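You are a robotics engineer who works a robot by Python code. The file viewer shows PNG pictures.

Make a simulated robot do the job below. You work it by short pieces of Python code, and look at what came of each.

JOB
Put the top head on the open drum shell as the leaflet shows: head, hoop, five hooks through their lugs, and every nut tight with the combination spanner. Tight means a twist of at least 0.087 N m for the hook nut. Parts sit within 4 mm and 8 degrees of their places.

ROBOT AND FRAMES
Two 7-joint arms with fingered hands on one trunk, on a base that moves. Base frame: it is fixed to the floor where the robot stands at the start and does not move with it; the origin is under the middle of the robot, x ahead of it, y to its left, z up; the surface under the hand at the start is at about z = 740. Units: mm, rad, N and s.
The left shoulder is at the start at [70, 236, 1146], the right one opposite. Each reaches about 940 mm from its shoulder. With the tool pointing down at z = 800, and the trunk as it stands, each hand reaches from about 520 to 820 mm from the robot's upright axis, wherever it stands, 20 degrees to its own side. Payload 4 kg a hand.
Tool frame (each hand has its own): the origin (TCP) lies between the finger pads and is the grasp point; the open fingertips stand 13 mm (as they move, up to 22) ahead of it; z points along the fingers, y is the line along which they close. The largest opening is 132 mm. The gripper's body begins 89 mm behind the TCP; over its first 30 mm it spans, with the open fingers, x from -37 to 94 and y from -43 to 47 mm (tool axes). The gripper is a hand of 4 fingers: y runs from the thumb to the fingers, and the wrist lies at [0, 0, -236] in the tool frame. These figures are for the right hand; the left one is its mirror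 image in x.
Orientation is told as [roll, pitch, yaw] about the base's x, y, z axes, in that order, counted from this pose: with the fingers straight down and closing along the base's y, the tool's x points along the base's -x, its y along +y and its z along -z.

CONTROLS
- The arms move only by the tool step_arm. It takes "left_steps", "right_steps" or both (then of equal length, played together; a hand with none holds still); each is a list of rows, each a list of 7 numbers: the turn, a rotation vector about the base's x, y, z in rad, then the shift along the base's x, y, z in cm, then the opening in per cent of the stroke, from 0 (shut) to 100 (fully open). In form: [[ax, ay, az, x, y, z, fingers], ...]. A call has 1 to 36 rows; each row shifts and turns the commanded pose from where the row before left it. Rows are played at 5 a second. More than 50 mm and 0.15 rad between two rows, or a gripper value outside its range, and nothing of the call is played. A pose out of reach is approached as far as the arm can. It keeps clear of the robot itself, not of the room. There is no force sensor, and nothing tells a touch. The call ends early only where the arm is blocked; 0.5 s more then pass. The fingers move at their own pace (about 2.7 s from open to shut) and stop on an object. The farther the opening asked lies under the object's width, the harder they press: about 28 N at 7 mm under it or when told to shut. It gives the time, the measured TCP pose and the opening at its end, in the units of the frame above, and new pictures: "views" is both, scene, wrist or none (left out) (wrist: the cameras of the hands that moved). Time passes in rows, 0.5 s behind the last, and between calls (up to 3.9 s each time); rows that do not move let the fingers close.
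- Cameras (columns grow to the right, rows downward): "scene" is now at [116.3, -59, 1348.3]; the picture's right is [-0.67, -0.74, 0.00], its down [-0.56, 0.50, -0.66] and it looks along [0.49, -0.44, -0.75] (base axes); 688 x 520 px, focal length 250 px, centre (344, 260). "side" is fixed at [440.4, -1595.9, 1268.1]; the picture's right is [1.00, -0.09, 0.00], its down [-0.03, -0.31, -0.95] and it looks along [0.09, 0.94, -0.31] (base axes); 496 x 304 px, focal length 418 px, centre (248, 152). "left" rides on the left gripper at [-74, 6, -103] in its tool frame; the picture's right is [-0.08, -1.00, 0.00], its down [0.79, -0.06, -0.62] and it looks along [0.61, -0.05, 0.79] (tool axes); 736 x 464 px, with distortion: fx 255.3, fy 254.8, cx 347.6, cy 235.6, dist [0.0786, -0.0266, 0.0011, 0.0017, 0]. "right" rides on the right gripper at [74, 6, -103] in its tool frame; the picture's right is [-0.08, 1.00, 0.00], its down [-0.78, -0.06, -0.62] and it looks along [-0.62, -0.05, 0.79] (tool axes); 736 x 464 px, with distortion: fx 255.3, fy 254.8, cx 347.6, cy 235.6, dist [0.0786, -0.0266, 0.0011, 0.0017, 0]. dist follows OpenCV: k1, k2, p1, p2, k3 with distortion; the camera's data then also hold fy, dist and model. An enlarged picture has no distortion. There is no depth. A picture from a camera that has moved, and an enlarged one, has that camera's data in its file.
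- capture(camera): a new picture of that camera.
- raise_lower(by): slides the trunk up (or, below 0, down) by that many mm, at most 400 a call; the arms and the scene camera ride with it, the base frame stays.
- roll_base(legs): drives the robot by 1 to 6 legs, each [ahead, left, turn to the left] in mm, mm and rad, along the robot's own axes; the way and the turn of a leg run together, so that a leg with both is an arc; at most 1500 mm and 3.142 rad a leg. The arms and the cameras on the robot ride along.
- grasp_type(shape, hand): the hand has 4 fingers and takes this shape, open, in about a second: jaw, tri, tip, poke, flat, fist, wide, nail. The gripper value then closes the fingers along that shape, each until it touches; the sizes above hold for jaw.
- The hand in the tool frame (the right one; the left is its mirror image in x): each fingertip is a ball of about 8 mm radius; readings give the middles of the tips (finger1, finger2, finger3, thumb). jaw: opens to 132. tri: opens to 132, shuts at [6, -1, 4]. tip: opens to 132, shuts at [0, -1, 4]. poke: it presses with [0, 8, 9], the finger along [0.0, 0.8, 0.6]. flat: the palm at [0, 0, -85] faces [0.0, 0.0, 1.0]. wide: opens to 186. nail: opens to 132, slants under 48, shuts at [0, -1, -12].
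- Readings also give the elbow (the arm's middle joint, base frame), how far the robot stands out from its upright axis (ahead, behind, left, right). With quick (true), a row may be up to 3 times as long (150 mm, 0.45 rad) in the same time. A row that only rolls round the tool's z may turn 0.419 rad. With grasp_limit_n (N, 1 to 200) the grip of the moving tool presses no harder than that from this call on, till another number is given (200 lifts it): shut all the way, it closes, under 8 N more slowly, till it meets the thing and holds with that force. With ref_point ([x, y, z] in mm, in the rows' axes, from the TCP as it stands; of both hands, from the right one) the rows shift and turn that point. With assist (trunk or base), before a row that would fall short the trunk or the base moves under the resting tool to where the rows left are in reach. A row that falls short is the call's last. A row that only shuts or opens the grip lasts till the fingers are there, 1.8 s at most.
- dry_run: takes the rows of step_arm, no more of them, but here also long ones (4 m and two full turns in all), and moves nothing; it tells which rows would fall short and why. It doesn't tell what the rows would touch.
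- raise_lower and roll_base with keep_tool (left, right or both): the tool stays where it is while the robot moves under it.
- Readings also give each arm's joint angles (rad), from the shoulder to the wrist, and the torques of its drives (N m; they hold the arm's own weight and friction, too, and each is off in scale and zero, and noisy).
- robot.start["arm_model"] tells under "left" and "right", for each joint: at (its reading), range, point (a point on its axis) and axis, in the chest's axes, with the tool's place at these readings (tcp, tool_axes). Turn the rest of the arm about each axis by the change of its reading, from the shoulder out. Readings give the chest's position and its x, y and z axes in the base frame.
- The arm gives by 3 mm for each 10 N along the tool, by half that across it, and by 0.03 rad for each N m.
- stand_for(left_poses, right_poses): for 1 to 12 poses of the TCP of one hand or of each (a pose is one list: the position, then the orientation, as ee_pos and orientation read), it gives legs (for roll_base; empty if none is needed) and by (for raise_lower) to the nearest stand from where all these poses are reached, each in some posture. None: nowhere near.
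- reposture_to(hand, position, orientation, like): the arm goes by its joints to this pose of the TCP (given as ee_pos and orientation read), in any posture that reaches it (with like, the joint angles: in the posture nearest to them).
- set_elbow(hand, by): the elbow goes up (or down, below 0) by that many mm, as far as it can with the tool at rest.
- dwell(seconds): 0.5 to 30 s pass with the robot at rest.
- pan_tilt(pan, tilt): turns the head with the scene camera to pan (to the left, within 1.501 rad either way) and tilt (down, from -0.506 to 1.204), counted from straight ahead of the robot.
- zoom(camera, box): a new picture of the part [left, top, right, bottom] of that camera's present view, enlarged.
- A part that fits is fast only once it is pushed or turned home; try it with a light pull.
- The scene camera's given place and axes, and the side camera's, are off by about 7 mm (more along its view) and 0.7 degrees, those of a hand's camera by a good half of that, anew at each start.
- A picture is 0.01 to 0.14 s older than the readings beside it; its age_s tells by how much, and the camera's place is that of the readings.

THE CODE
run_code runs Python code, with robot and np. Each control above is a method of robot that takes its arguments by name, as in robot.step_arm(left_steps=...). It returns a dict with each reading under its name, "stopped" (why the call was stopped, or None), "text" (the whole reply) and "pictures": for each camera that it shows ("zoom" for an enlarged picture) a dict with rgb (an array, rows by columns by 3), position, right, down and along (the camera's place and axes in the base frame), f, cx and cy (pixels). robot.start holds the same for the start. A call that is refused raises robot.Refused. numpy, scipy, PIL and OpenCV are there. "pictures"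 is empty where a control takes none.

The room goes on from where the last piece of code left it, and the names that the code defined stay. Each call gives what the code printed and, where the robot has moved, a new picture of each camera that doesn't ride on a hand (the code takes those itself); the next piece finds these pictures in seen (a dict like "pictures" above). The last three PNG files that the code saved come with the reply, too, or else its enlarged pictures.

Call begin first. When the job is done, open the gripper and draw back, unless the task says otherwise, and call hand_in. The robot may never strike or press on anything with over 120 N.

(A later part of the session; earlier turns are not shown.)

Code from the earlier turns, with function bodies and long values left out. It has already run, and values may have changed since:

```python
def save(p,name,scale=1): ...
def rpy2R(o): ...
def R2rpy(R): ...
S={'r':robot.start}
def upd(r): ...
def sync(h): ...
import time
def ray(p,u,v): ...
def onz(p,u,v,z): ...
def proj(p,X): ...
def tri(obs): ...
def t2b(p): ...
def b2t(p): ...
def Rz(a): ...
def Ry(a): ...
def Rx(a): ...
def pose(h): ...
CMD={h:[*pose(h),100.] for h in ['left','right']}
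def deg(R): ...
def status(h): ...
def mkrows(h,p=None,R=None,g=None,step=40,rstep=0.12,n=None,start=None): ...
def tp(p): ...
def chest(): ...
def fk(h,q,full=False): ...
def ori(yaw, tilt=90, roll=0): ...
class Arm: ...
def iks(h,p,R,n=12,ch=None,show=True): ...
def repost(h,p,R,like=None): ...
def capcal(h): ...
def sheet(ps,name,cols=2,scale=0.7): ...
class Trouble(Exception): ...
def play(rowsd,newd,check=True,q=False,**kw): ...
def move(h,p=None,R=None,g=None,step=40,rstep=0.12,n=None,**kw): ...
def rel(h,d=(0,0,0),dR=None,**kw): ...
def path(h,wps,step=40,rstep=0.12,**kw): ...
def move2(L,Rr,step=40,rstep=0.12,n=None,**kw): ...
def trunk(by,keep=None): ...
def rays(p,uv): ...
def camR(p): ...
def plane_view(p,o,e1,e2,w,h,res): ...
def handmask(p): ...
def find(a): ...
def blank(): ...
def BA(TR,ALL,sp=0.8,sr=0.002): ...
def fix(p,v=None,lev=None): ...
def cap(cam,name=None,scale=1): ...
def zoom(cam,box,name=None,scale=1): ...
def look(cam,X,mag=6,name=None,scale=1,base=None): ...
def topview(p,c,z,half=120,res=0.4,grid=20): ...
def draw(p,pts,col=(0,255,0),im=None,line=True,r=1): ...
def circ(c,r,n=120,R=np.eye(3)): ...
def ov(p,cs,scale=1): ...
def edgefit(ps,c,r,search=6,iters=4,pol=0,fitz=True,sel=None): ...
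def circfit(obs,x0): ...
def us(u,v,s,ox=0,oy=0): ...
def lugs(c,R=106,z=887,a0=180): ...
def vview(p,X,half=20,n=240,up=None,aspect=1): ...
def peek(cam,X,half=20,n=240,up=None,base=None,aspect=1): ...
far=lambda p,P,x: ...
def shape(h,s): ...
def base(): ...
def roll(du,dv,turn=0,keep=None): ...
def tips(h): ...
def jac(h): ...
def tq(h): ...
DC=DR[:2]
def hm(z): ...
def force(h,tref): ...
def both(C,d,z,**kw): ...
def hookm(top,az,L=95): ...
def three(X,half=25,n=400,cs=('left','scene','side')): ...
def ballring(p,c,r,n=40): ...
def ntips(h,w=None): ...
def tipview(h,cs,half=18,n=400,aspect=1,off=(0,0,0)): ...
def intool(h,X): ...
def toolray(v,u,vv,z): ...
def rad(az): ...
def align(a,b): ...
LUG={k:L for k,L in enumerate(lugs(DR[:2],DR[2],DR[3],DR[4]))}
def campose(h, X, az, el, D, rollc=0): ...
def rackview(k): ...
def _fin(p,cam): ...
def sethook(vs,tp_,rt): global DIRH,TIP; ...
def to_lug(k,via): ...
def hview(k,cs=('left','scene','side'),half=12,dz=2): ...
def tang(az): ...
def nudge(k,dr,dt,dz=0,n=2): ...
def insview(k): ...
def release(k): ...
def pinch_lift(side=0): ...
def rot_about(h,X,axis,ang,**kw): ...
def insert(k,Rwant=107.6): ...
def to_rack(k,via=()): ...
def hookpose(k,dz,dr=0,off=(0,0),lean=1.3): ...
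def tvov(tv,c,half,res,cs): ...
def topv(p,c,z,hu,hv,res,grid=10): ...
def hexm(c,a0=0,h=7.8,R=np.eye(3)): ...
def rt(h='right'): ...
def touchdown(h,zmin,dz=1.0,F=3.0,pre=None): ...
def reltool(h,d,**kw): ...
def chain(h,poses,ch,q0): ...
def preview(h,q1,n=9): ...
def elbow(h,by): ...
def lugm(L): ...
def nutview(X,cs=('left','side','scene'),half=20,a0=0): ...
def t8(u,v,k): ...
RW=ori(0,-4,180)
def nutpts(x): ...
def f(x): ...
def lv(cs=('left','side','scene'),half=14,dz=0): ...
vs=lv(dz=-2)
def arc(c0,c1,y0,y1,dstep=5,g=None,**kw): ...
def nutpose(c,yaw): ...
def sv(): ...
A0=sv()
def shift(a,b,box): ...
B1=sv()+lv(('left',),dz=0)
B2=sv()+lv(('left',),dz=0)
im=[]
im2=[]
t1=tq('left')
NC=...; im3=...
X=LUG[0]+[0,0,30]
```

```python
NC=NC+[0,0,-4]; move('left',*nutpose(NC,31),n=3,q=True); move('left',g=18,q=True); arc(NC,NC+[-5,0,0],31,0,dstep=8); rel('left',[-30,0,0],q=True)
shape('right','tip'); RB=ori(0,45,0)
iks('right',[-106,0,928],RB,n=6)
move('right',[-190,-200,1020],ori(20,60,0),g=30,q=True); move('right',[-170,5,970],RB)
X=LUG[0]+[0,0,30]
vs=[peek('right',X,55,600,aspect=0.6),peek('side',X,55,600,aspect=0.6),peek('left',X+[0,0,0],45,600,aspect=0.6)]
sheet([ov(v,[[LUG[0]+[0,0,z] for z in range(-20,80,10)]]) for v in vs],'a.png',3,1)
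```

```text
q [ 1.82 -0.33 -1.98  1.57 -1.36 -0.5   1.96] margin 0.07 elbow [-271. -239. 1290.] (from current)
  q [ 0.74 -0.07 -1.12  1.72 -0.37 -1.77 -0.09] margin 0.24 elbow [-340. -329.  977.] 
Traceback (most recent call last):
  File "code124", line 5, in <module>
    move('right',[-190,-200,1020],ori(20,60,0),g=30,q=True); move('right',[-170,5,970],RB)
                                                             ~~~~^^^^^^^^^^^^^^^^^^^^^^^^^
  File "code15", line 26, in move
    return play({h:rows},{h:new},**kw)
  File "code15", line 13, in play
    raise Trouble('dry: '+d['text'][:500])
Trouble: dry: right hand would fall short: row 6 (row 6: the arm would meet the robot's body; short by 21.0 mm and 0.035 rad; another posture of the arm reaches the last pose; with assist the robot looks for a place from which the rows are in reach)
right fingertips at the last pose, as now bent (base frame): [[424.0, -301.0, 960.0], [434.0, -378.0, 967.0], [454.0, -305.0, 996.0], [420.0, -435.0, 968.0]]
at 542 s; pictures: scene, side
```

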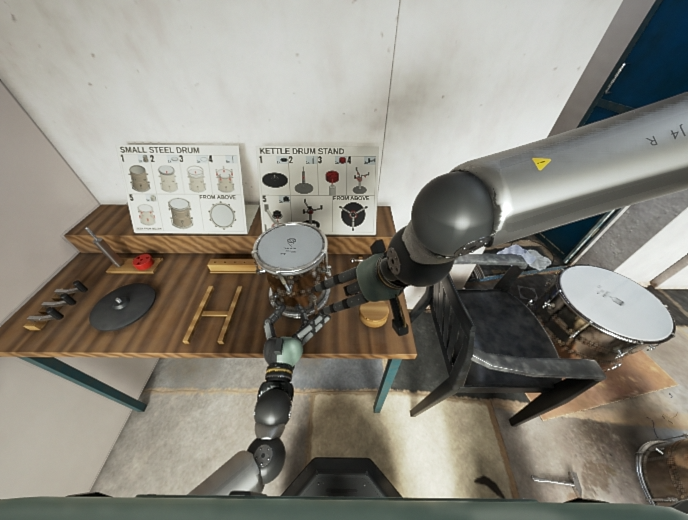

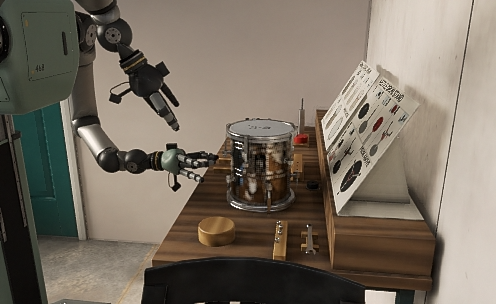

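```python
move('right',[-130,-170,1020],ori(15,55,0),q=True)
elbow('right',-220)
RB=ori(0,55,0)
for P in ([-150,5,975],[-108,5,930]):
    rows,_=mkrows('right',P,RB); print(robot.dry_run(right_steps=rows)['text'][:300])
```

```text
None [-264. -490. 1308.]
right pos [-131.  -167.6 1020.9] rpy [ -0.2 -35.1  15.3] w 39.6 | err [-1.   2.4  0.9] [-0.1 -0.1  0.2] g 30 q [ 1.83  0.41 -1.61  2.17 -1.45 -0.38  1.5 ] t 544.1
every row is in reach
right fingertips at the last pose, as now bent (base frame): [[443.0, -306.0, 969.0], [453.0, -382.0, 971.0], [479.0, -311.0, 997.0], [440.0, -437.0, 972.0]]
every row is in reach
right fingertips at the last pose, as now bent (base frame): [[483.0, -315.0, 924.0], [494.0, -391.0, 926.0], [519.0, -320.0, 952.0], [481.0, -446.0, 927.0]]
at 544 s; pictures: scene, side
```

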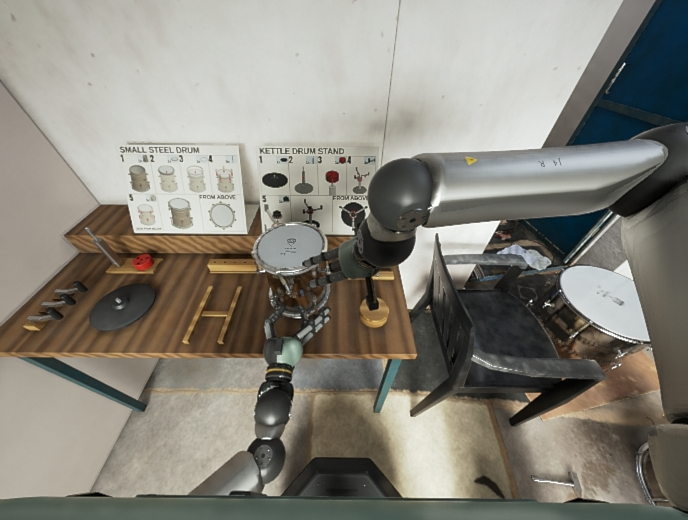

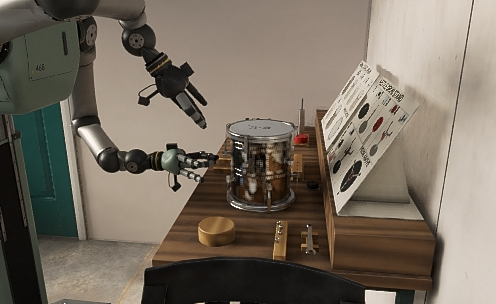

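```python
move('right',[-145,5,1010],RB,q=True); move('right',[-135,8,955],RB)
X=LUG[0]+[0,0,30]
vs=[peek('right',X,55,600,aspect=0.6),peek('side',X,55,600,aspect=0.6),peek('left',X+[0,0,0],45,600,aspect=0.6)]
sheet([ov(v,[[LUG[0]+[0,0,z] for z in range(-20,80,10)]]) for v in vs],'a.png',3,1)
```

```text
right pos [-135.2   10.3  956.3] rpy [ -0.2 -35.1   0.1] w 39.6 | err [-0.2  2.3  1.3] [-0.1 -0.1 -0. ] g 30 q [ 2.04 -0.35 -1.98  1.62 -1.23 -0.16  1.98] t 547.3
at 547 s; pictures: scene, side, a.png
```

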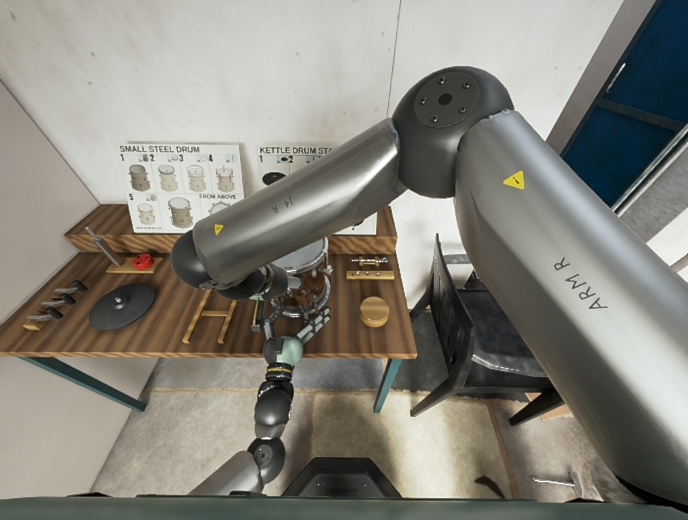

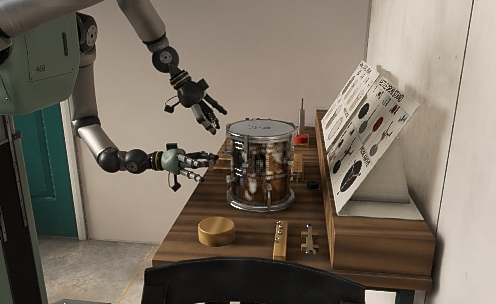

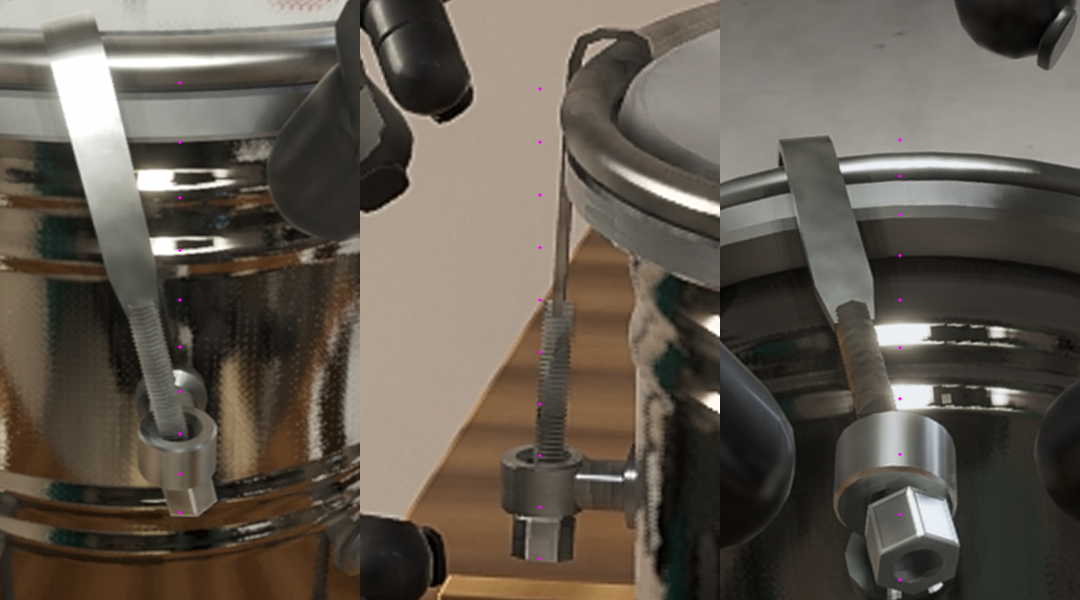

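```python
move('right',[-125,5,930],n=4,q=True); move('right',[-105,5,929],n=4,q=True)
move('right',[-105,0,929],g=22,n=4,q=True); move('right',g=13,q=True); move('right',n=2)
X=LUG[0]+[0,0,30]
def hookviews(X=X):
    vs=[peek('right',X,55,600,aspect=0.6),peek('side',X,55,600,aspect=0.6),peek('left',X+[0,0,0],45,600,aspect=0.6)]
    return [ov(v,[[LUG[0]+[0,0,z] for z in range(-20,80,10)]]) for v in vs]
sheet(hookviews(),'a.png',3,1)
```

```text
right pos [-105.2    1.9  930.9] rpy [ -0.1 -35.2   0.1] w 16.5 | err [-0.2  1.9  1.9] [-0.1 -0.2  0.1] g 13 q [ 1.94 -0.32 -2.01  1.55 -1.2  -0.23  1.88] t 552.7
at 553 s; pictures: scene, side, a.png
```

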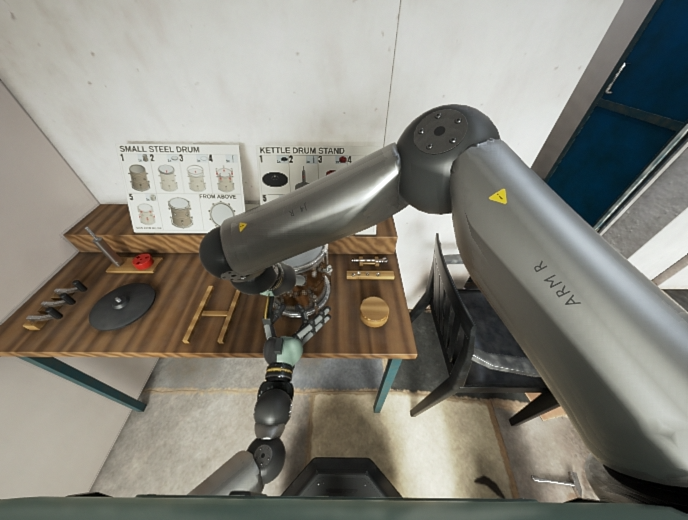

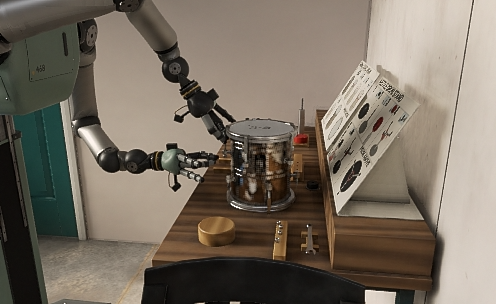

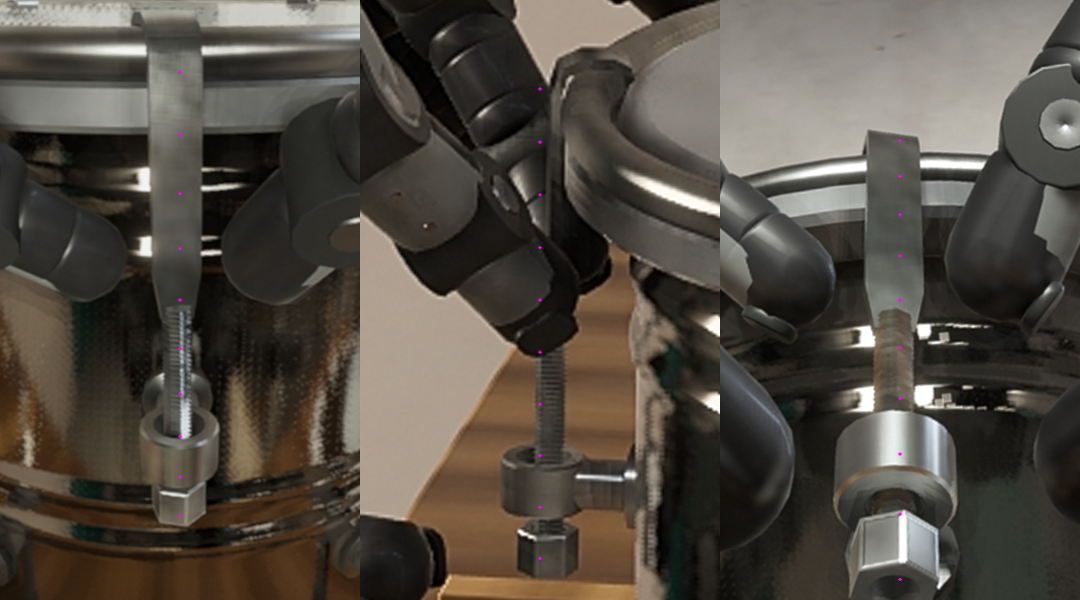

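```python
rel('right',[1.2,0.3,3],n=2,q=True)
BP=CMD['right'][0]+CMD['right'][1]@[0,-1,4.4]
rot_about('right',BP,[0,0,1],11,q=True); move('right',g=0,grasp_limit_n=7,q=True); move('right',n=3); print(S['r']['right_fingertips'])
a=hookviews()
rot_about('right',BP,[0,0,1],-12,rstep=0.04)
sheet(a+hookviews(),'a.png',6,0.62)
```

```text
right pos [-104.1    2.1  932.2] rpy [ -0.4 -35.1  11.4] w 4.7 | err [-0.1  2.3  0.2] [-0.3 -0.1  0.1] g 0 q [ 1.95 -0.23 -2.02  1.65 -1.08 -0.28  1.69] t 556.4
[[23.2, 82.1, 1.6], [-0.4, 9.8, 4.7], [-22.6, 84.7, 1.3], [-0.5, -12.2, 3.8]]
right pos [-104.2    2.4  932. ] rpy [ -0.4 -35.1  -0.6] w 4.7 | err [-0.4  2.   0. ] [-0.3 -0.1  0.2] g 0 q [ 1.93 -0.32 -2.    1.53 -1.23 -0.23  1.88] t 557.9
at 558 s; pictures: scene, side, a.png
```

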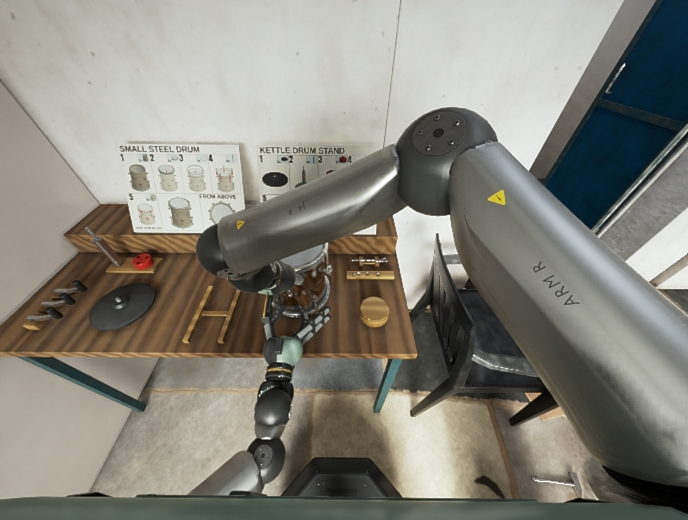

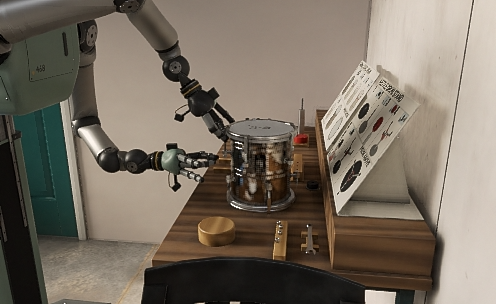

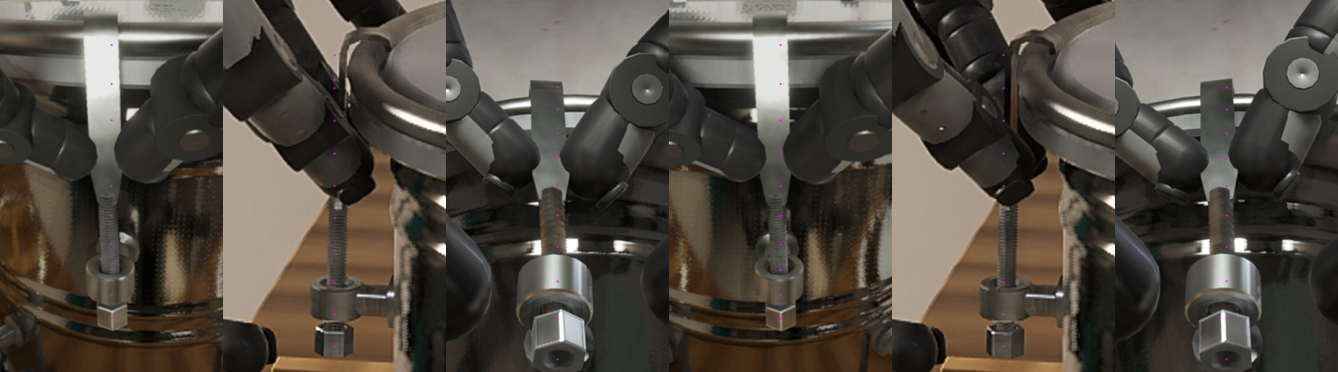

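```python
rel('right',[0,-1.5,0],n=2,q=True)
PT=np.array([0,-1.1,6.0]); AX=np.array([-101.9,2.7,869.5])
def gp(yaw,back=0,dz=0):
    R=Rz(yaw)@RW; return AX+np.array([-0.44,0.8,0.5])*(yaw/57)+[0,0,dz]-R@(PT+[0,0,back]),R
move('left',*gp(-10,22),g=12,step=15,q=True); move('left',*gp(-23,10),q=True); move('left',*gp(-23),n=4)
def nv(half=14): return [peek(c,[-102.3,1.5,873],half,400) for c in ('left','side','right')]
sheet(nv(),'a.png',3,1)
```

```text
left pos [-108.1    2.1  869.7] rpy [178.8  86.2 -24. ] w 16.1 | err [-0.4 -1.6  0.8] [0.  0.2 0.3] g 12 q [-0.13  0.72 -0.72  1.94  0.5   0.09 -1.09] t 562.1
at 562 s; pictures: scene, side, a.png
```

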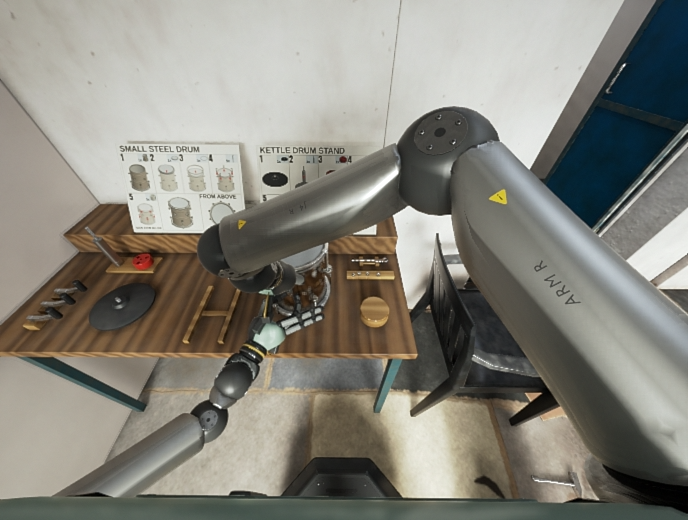

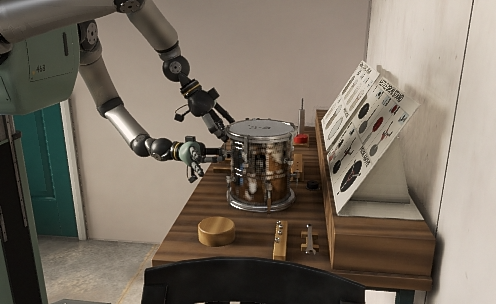

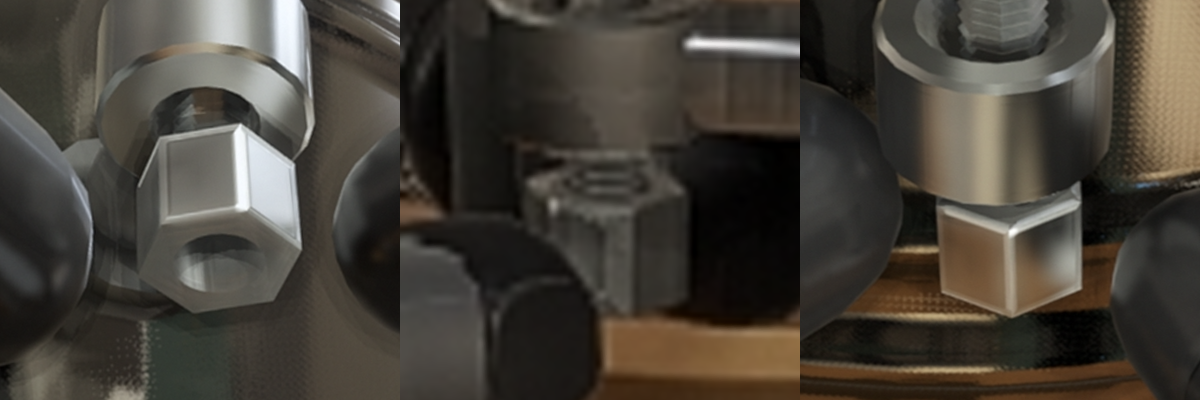

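```python
def garc(y0,y1,back=0,g=None,dstep=6):
    n=int(np.ceil(abs(y1-y0)/dstep)); return [(*gp(y0+(y1-y0)*i/n,back),g,1) for i in range(1,n+1)]
t=time.time()
move('left',g=0,grasp_limit_n=8,q=True); move('left',n=2,q=True); im=nv(); print(S['r']['left_grip_width'],S['r']['left_fingertips'])
path('left',garc(-23,31),q=True); im+=nv(); status('left'); print(S['r']['left_fingertips'])
move('left',g=12,q=True); im+=nv()
sheet(im,'a.png',3,0.85); print(time.time()-t)
```

```text
7.7 [[-22.7, 79.0, 3.3], [0.2, 10.5, 5.5], [23.2, 81.2, 2.2], [0.0, -12.9, 3.1]]
left pos [-108.8   -1.9  869.4] rpy [-174.7   86.1   36.1] w 7.8 | err [-2.1 -1.   0. ] [ 0.2  0.3 -0.2] g 0 q [-0.08 -0.12 -0.74  1.61  1.26  0.19 -1.67] t 566.6
[[-22.5, 77.8, 3.1], [-0.1, 10.1, 5.0], [23.9, 78.1, 4.1], [0.0, -12.9, 3.1]]
37.13417363166809
at 568 s; pictures: scene, side, a.png
```

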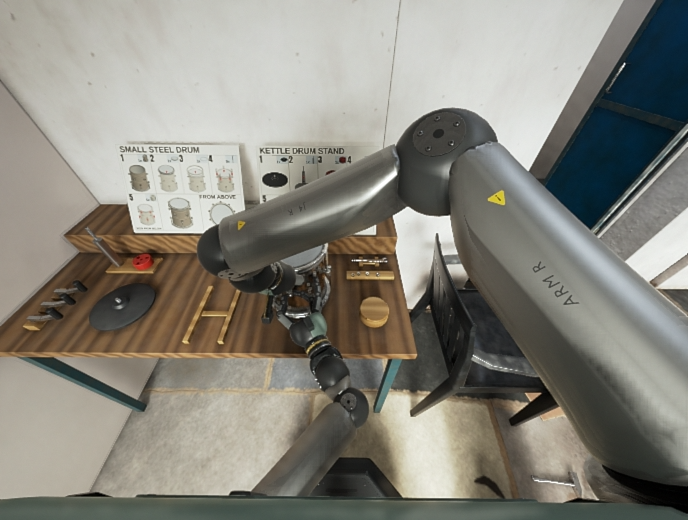

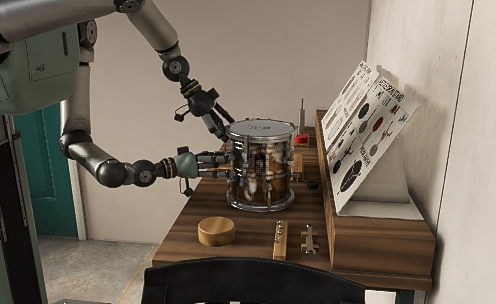

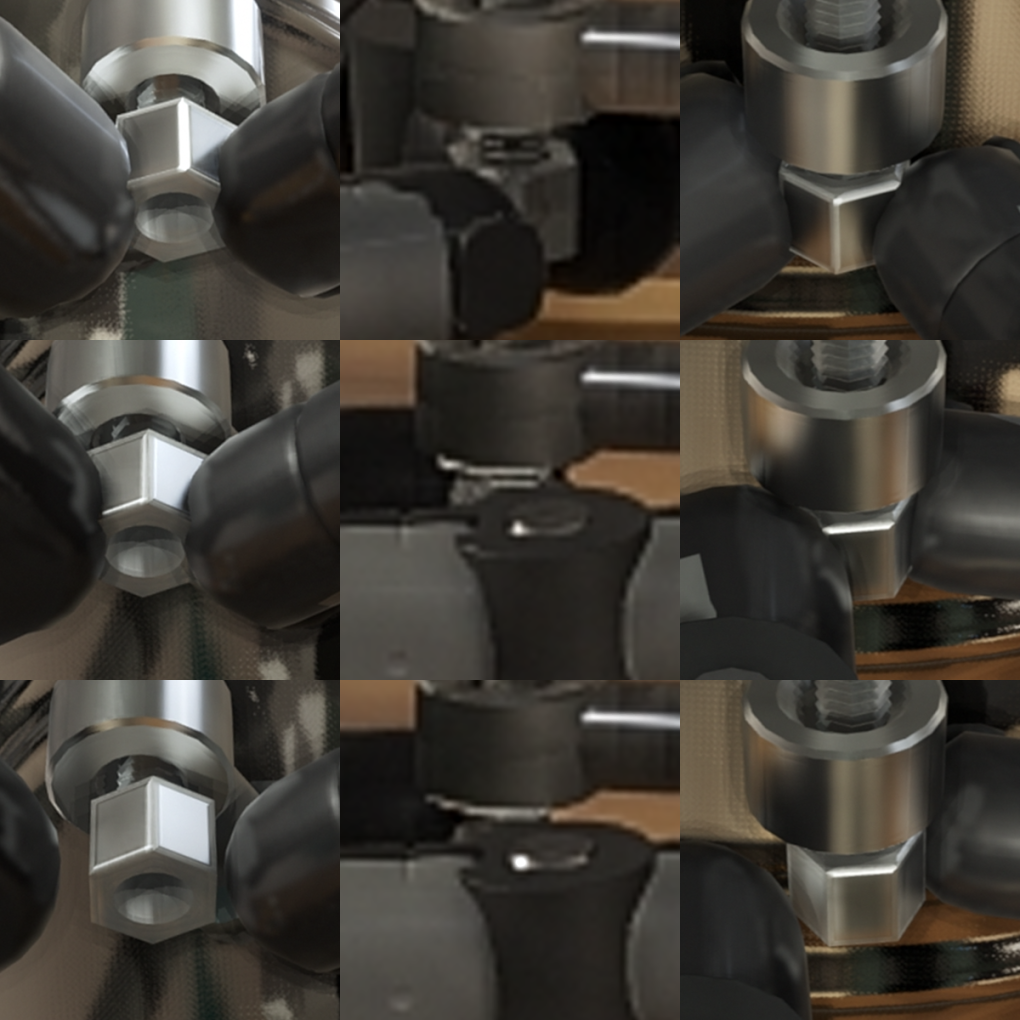

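```python
Y0,Y1=-24,29
def ret(y1): return [(*gp(y1,4),12,1)]+garc(y1,Y0,4,12,dstep=7.5)+[(*gp(Y0,1.5),12,1),(*gp(Y0),12,1),(None,None,12,1)]
def strokes(n,lim=5):
    for i in range(n):
        path('left',[(None,None,0,1),(None,None,0,2)]+garc(Y0,Y1,0,0),q=True,check=(i==0),grasp_limit_n=lim); w=S['r']['left_grip_width']
        path('left',[(None,None,12,1),(None,None,12,1)]+ret(Y1),q=True,check=(i==0)); print(w,end=' ')
    print()
path('left',ret(31),q=True)
a=nv(); t=time.time(); strokes(6); print(time.time()-t); b=nv(); sheet(a+b,'a.png',3,1); status('left')
```

```text
5.1 5.0 4.0 5.2 8.3 7.9 
97.4092710018158
left pos [-108.9    3.   870.2] rpy [-178.8   86.2  -22.5] w 15.7 | err [-1.3 -0.8  1.3] [0.1 0.1 0.3] g 12 q [-0.13  0.73 -0.72  1.94  0.48  0.1  -1.08] t 613.5
at 614 s; pictures: scene, side, a.png
```

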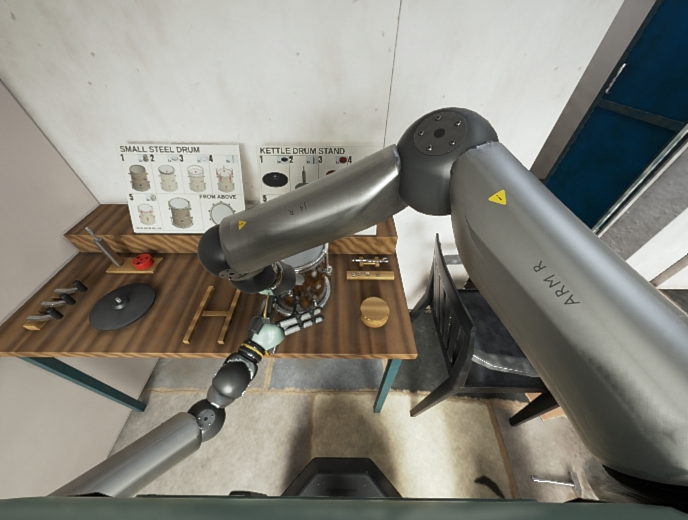

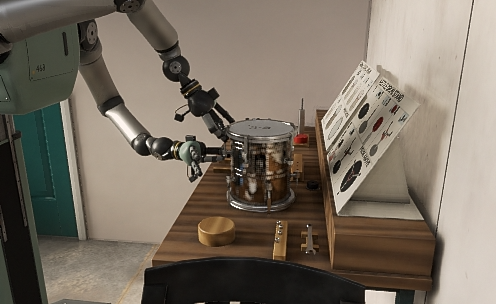

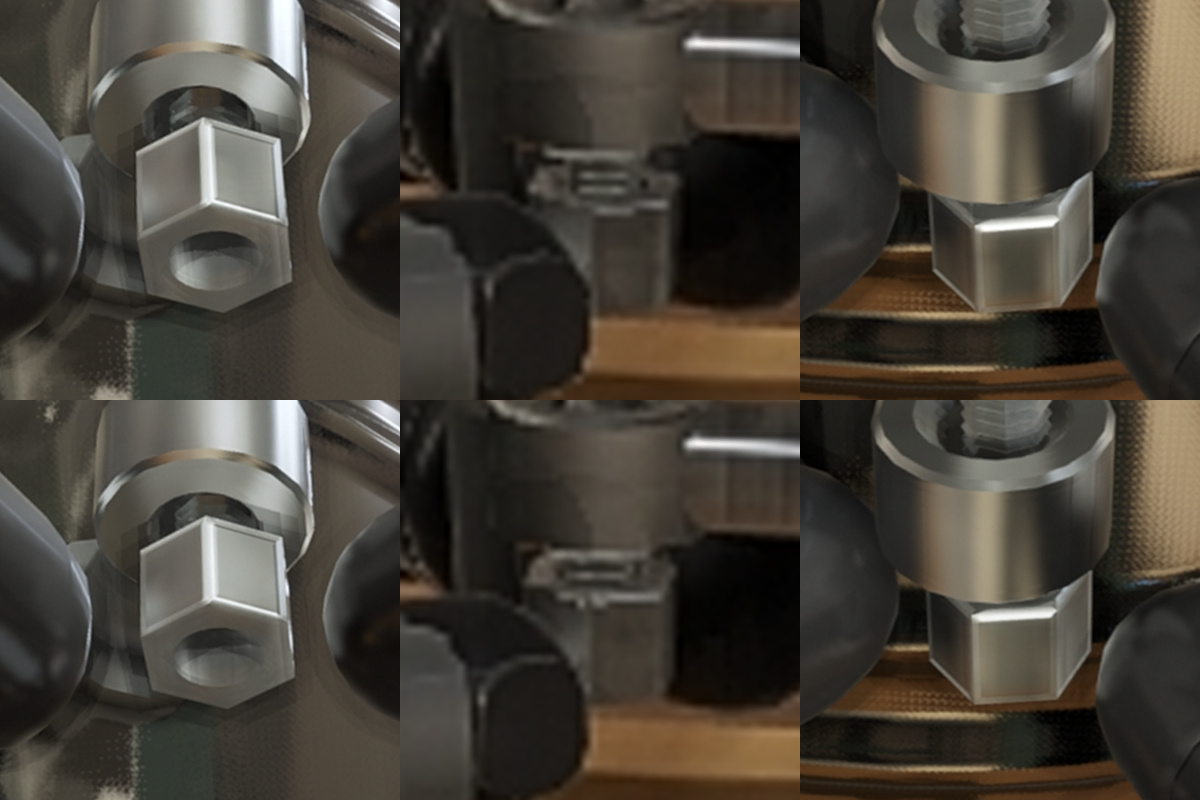

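```python
t=time.time(); strokes(18); print(time.time()-t); b=nv(); sheet(b,'a.png',3,1); status('left'); status('right')
```

```text
6.2 3.7 7.4 8.4 6.7 4.8 5.2 4.6 5.7 4.5 7.7 3.2 6.4 5.3 4.3 5.8 4.0 5.7 
329.8468291759491
left pos [-110.9    3.7  870.7] rpy [-178.7   86.2  -22.3] w 15.7 | err [-3.3 -0.1  1.8] [0.1 0.1 0.4] g 12 q [-0.14  0.74 -0.71  1.95  0.48  0.09 -1.09] t 745.7
right pos [-104.6    1.9  932.1] rpy [ -0.4 -35.   -0.6] w 0.2 | err [-0.8  3.   0.1] [-0.3 -0.   0.2] g 0 q [ 1.93 -0.32 -2.    1.53 -1.23 -0.23  1.88] t 745.7
at 746 s; pictures: scene, side, a.png
```

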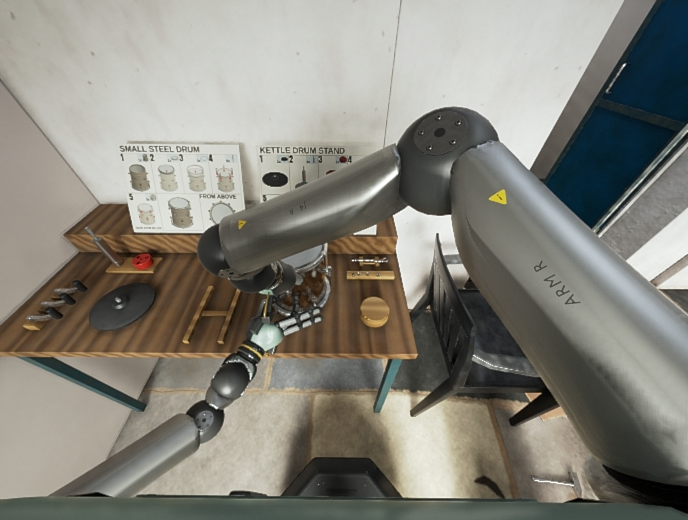

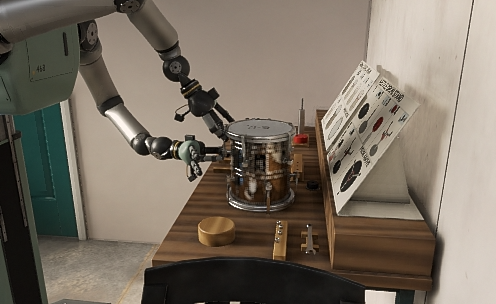

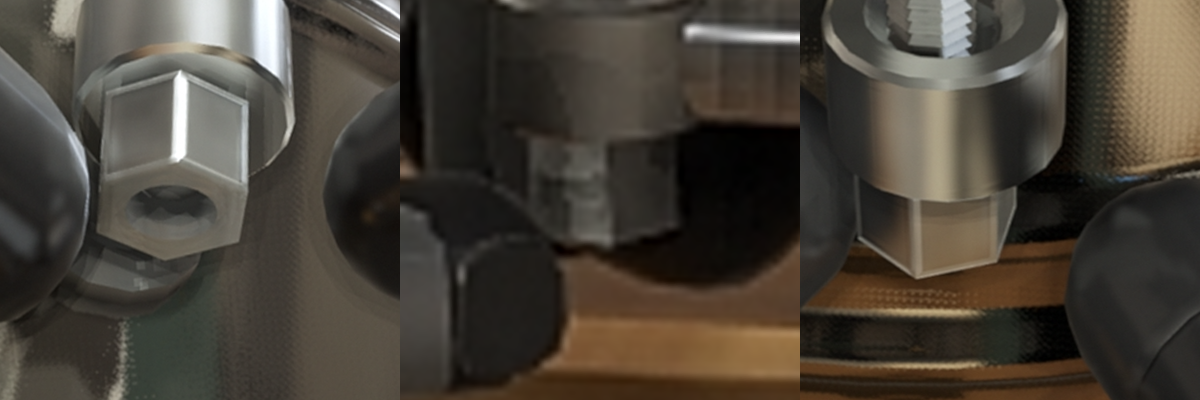

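```python
sheet(hookviews(),'a.png',3,1)
v=peek('side',[*DC,850],125,700); sheet([ov(v,[circ([*DC,958.5],102.3,60),lugs(DC,106.3,888.6,180.6)])],'b.png',1,1)
```

```text
at 746 s; pictures: a.png, b.png
```

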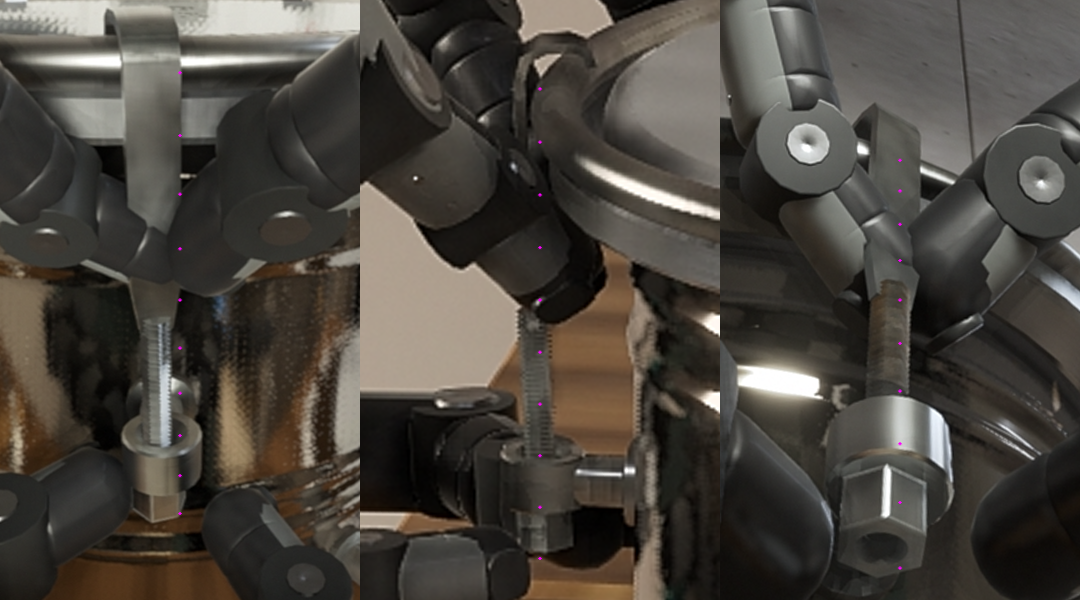

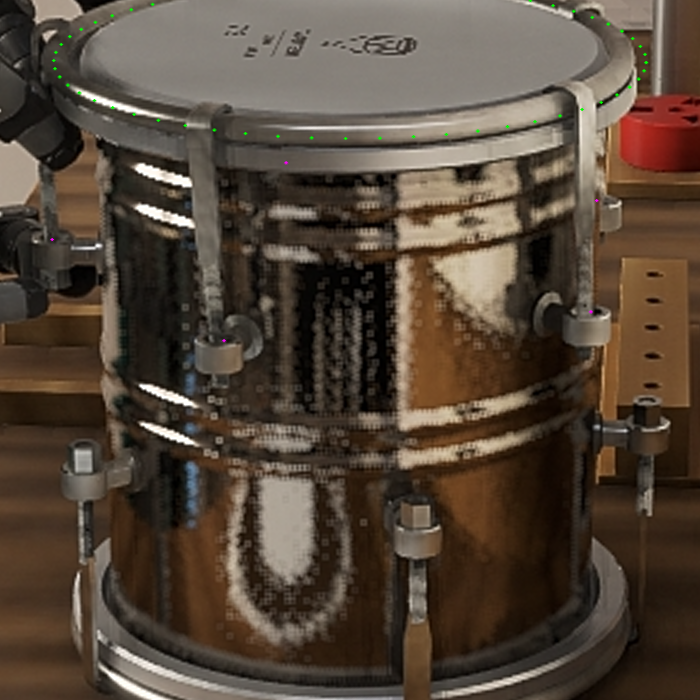

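```python
import inspect
status()
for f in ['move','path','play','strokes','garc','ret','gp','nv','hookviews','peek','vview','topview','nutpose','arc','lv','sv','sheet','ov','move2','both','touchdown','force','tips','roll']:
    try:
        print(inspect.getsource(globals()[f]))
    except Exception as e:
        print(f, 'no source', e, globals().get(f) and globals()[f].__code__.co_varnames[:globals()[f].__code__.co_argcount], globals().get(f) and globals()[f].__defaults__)
```

```text
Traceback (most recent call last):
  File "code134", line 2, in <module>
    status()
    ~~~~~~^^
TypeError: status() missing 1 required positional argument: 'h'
at 746 s; pictures: none, as the robot has not moved
```

```python
import inspect
status('left');status('right')
```

```text
left pos [-110.9    3.7  870.7] rpy [-178.7   86.2  -22.3] w 15.7 | err [-3.3 -0.1  1.8] [0.1 0.1 0.4] g 12 q [-0.14  0.74 -0.71  1.95  0.48  0.09 -1.09] t 745.7
right pos [-104.6    1.9  932.1] rpy [ -0.4 -35.   -0.6] w 0.2 | err [-0.8  3.   0.1] [-0.3 -0.   0.2] g 0 q [ 1.93 -0.32 -2.    1.53 -1.23 -0.23  1.88] t 745.7
save (p, name, scale=1)
least_squares (fun, x0, jac='2-point', bounds=(-inf, inf), method='trf', ftol=1e-08, xtol=1e-08, gtol=1e-08, x_scale=None, loss='linear', f_scale=1.0, diff_step=None, tr_solver=None, tr_options=None, jac_sparsity=None, max_nfev=None, verbose=0, args=(), kwargs=None, callback=None, workers=None)
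rpy2R (o)
R2rpy (R)
upd (r)
pose (h)
sync (h)
mkrows (h, p=None, R=None, g=None, step=40, rstep=0.12, n=None, start=None)
status (h)
move (h, p=None, R=None, g=None, step=40, rstep=0.12, n=None, **kw)
zoom (cam, box, name=None, scale=1)
ray (p, u, v)
onz (p, u, v, z)
proj (p, X)
tri (obs)
t2b (p)
b2t (p)
Rz (a)
Ry (a)
Rx (a)
deg (R)
tp (p)
cap (cam, name=None, scale=1)
chest ()
fk (h, q, full=False)
ori (yaw, tilt=90, roll=0)
iks (h, p, R, n=12, ch=None, show=True)
repost (h, p, R, like=None)
capcal (h)
sheet (ps, name, cols=2, scale=0.7)
play (rowsd, newd, check=True, q=False, **kw)
rel (h, d=(0, 0, 0), dR=None, **kw)
path (h, wps, step=40, rstep=0.12, **kw)
move2 (L, Rr, step=40, rstep=0.12, n=None, **kw)
trunk (by, keep=None)
rays (p, uv)
camR (p)
plane_view (p, o, e1, e2, w, h, res)
handmask (p)
find (a)
blank ()
BA (TR, ALL, sp=0.8, sr=0.002)
fix (p, v=None, lev=None)
_fin (p, cam)
look (cam, X, mag=6, name=None, scale=1, base=None)
topview (p, c, z, half=120, res=0.4, grid=20)
draw (p, pts, col=(0, 255, 0), im=None, line=True, r=1)
circ (c, r, n=120, R=array([[1., 0., 0.],
       [0., 1., 0.],
       [0., 0., 1.]]))
ov (p, cs, scale=1)
edgefit (ps, c, r, search=6, iters=4, pol=0, fitz=True, sel=None)
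circfit (obs, x0)
us (u, v, s, ox=0, oy=0)
f (x)
lugs (c, R=106, z=887, a0=180)
vview (p, X, half=20, n=240, up=None, aspect=1)
peek (cam, X, half=20, n=240, up=None, base=None, aspect=1)
far (p, P, x)
shape (h, s)
base ()
roll (du, dv, turn=0, keep=None)
tips (h)
jac (h)
tq (h)
both (C, d, z, **kw)
hm (z)
force (h, tref)
hookm (top, az, L=95)
three (X, half=25, n=400, cs=('left', 'scene', 'side'))
ballring (p, c, r, n=40)
ntips (h, w=None)
tipview (h, cs, half=18, n=400, aspect=1, off=(0, 0, 0))
intool (h, X)
toolray (v, u, vv, z)
rad (az)
align (a, b)
hookpose (k, dz, dr=0, off=(0, 0), lean=1.3)
hview (k, cs=('left', 'scene', 'side'), half=12, dz=2)
campose (h, X, az, el, D, rollc=0)
to_rack (k, via=())
rackview (k)
pinch_lift (side=0)
sethook (vs, tp_, rt)
to_lug (k, via)
tang (az)
nudge (k, dr, dt, dz=0, n=2)
insview (k)
release (k)
rot_about (h, X, axis, ang, **kw)
insert (k, Rwant=107.6)
tvov (tv, c, half, res, cs)
topv (p, c, z, hu, hv, res, grid=10)
hexm (c, a0=0, h=7.8, R=array([[1., 0., 0.],
       [0., 1., 0.],
       [0., 0., 1.]]))
rt (h='right')
touchdown (h, zmin, dz=1.0, F=3.0, pre=None)
reltool (h, d, **kw)
chain (h, poses, ch, q0)
preview (h, q1, n=9)
elbow (h, by)
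lugm (L)
nutview (X, cs=('left', 'side', 'scene'), half=20, a0=0)
t8 (u, v, k)
nutpts (x)
nutpose (c, yaw)
lv (cs=('left', 'side', 'scene'), half=14, dz=0)
arc (c0, c1, y0, y1, dstep=5, g=None, **kw)
sv ()
shift (a, b, box)
hookviews (X=array([-102.878,    1.459,  918.592]))
gp (yaw, back=0, dz=0)
nv (half=14)
garc (y0, y1, back=0, g=None, dstep=6)
ret (y1)
at 746 s; pictures: none, as the robot has not moved
```

```python
a=cap('scene');b=cap('side');c=cap('left');d=cap('right')
sheet([a,b,c,d],'all.png',2,1.0)
sheet(hookviews(),'hk.png',3,1.0)
```

```text
at 746 s; pictures: all.png, hk.png
```

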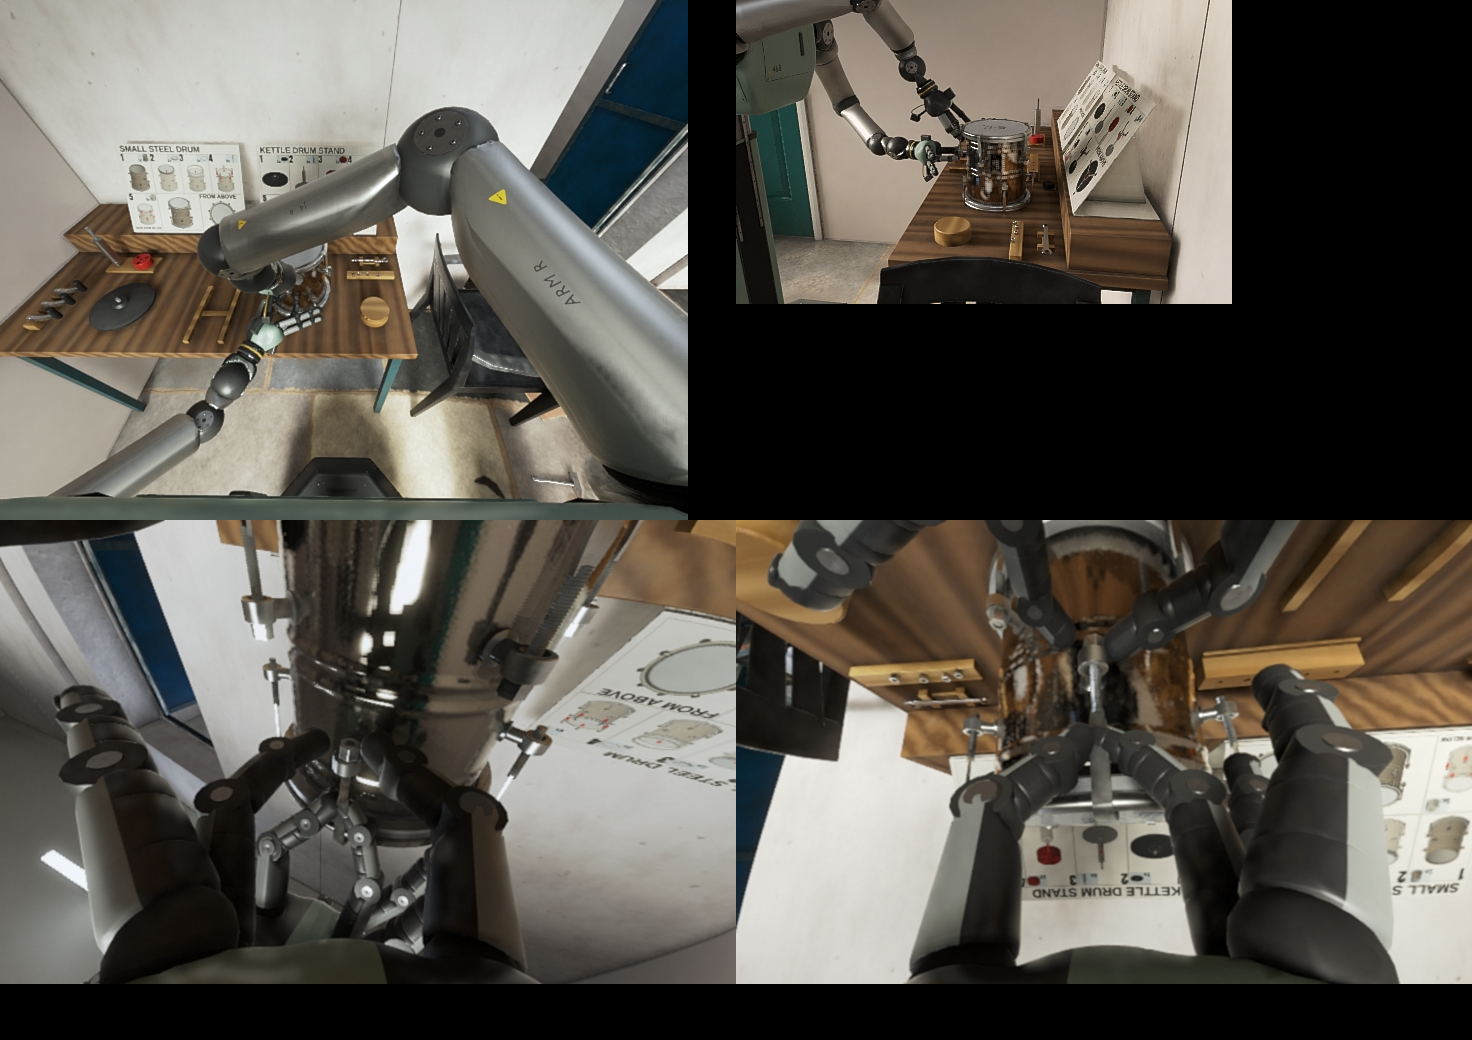

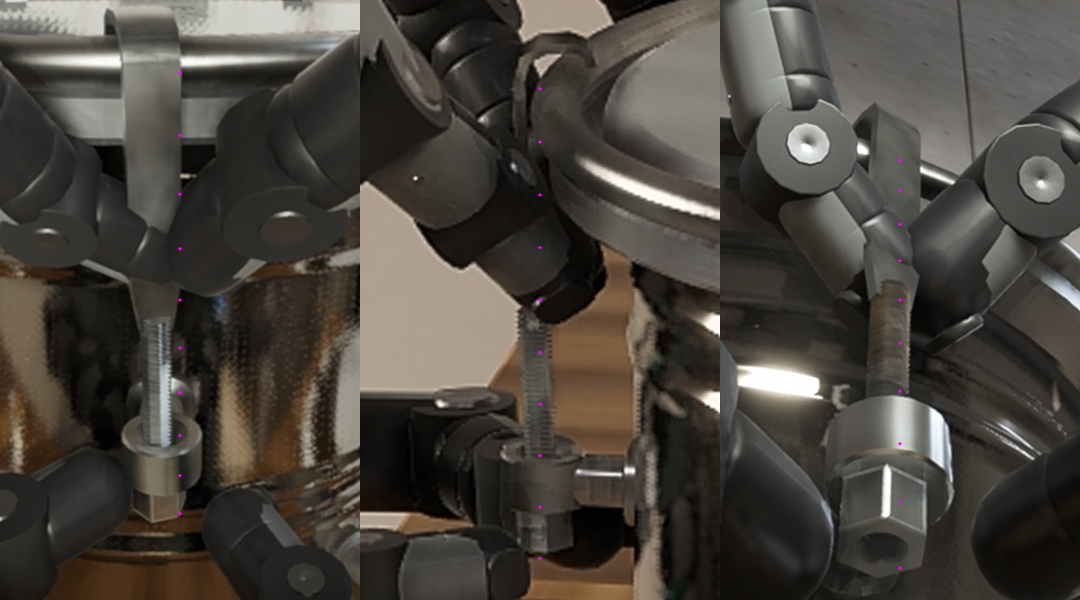

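```python
move('right',g=8,n=3); move('right',g=22,n=4)
a=hookviews()
reltool('left',[0,0,-12])
sheet(a+hookviews(),'hk.png',3,0.9)
```

```text
right pos [-104.8    0.5  932.4] rpy [ -0.4 -35.   -0.6] w 11.6 | err [-1.   1.6  0.4] [-0.3 -0.   0.2] g 8 q [ 1.93 -0.32 -2.    1.53 -1.23 -0.23  1.88] t 747.1
right pos [-104.7    0.4  932.4] rpy [ -0.4 -35.1  -0.6] w 29.0 | err [-0.9  1.6  0.4] [-0.3 -0.1  0.2] g 22 q [ 1.93 -0.32 -2.    1.53 -1.23 -0.23  1.88] t 748.5
left pos [-122.2    8.9  871.2] rpy [-178.1   86.2  -21.7] w 15.7 | err [-3.7  0.3  3.2] [0.2 0.2 0.4] g 12 q [-0.18  0.76 -0.71  1.98  0.5   0.1  -1.09] t 749.1
at 749 s; pictures: scene, side, hk.png
```

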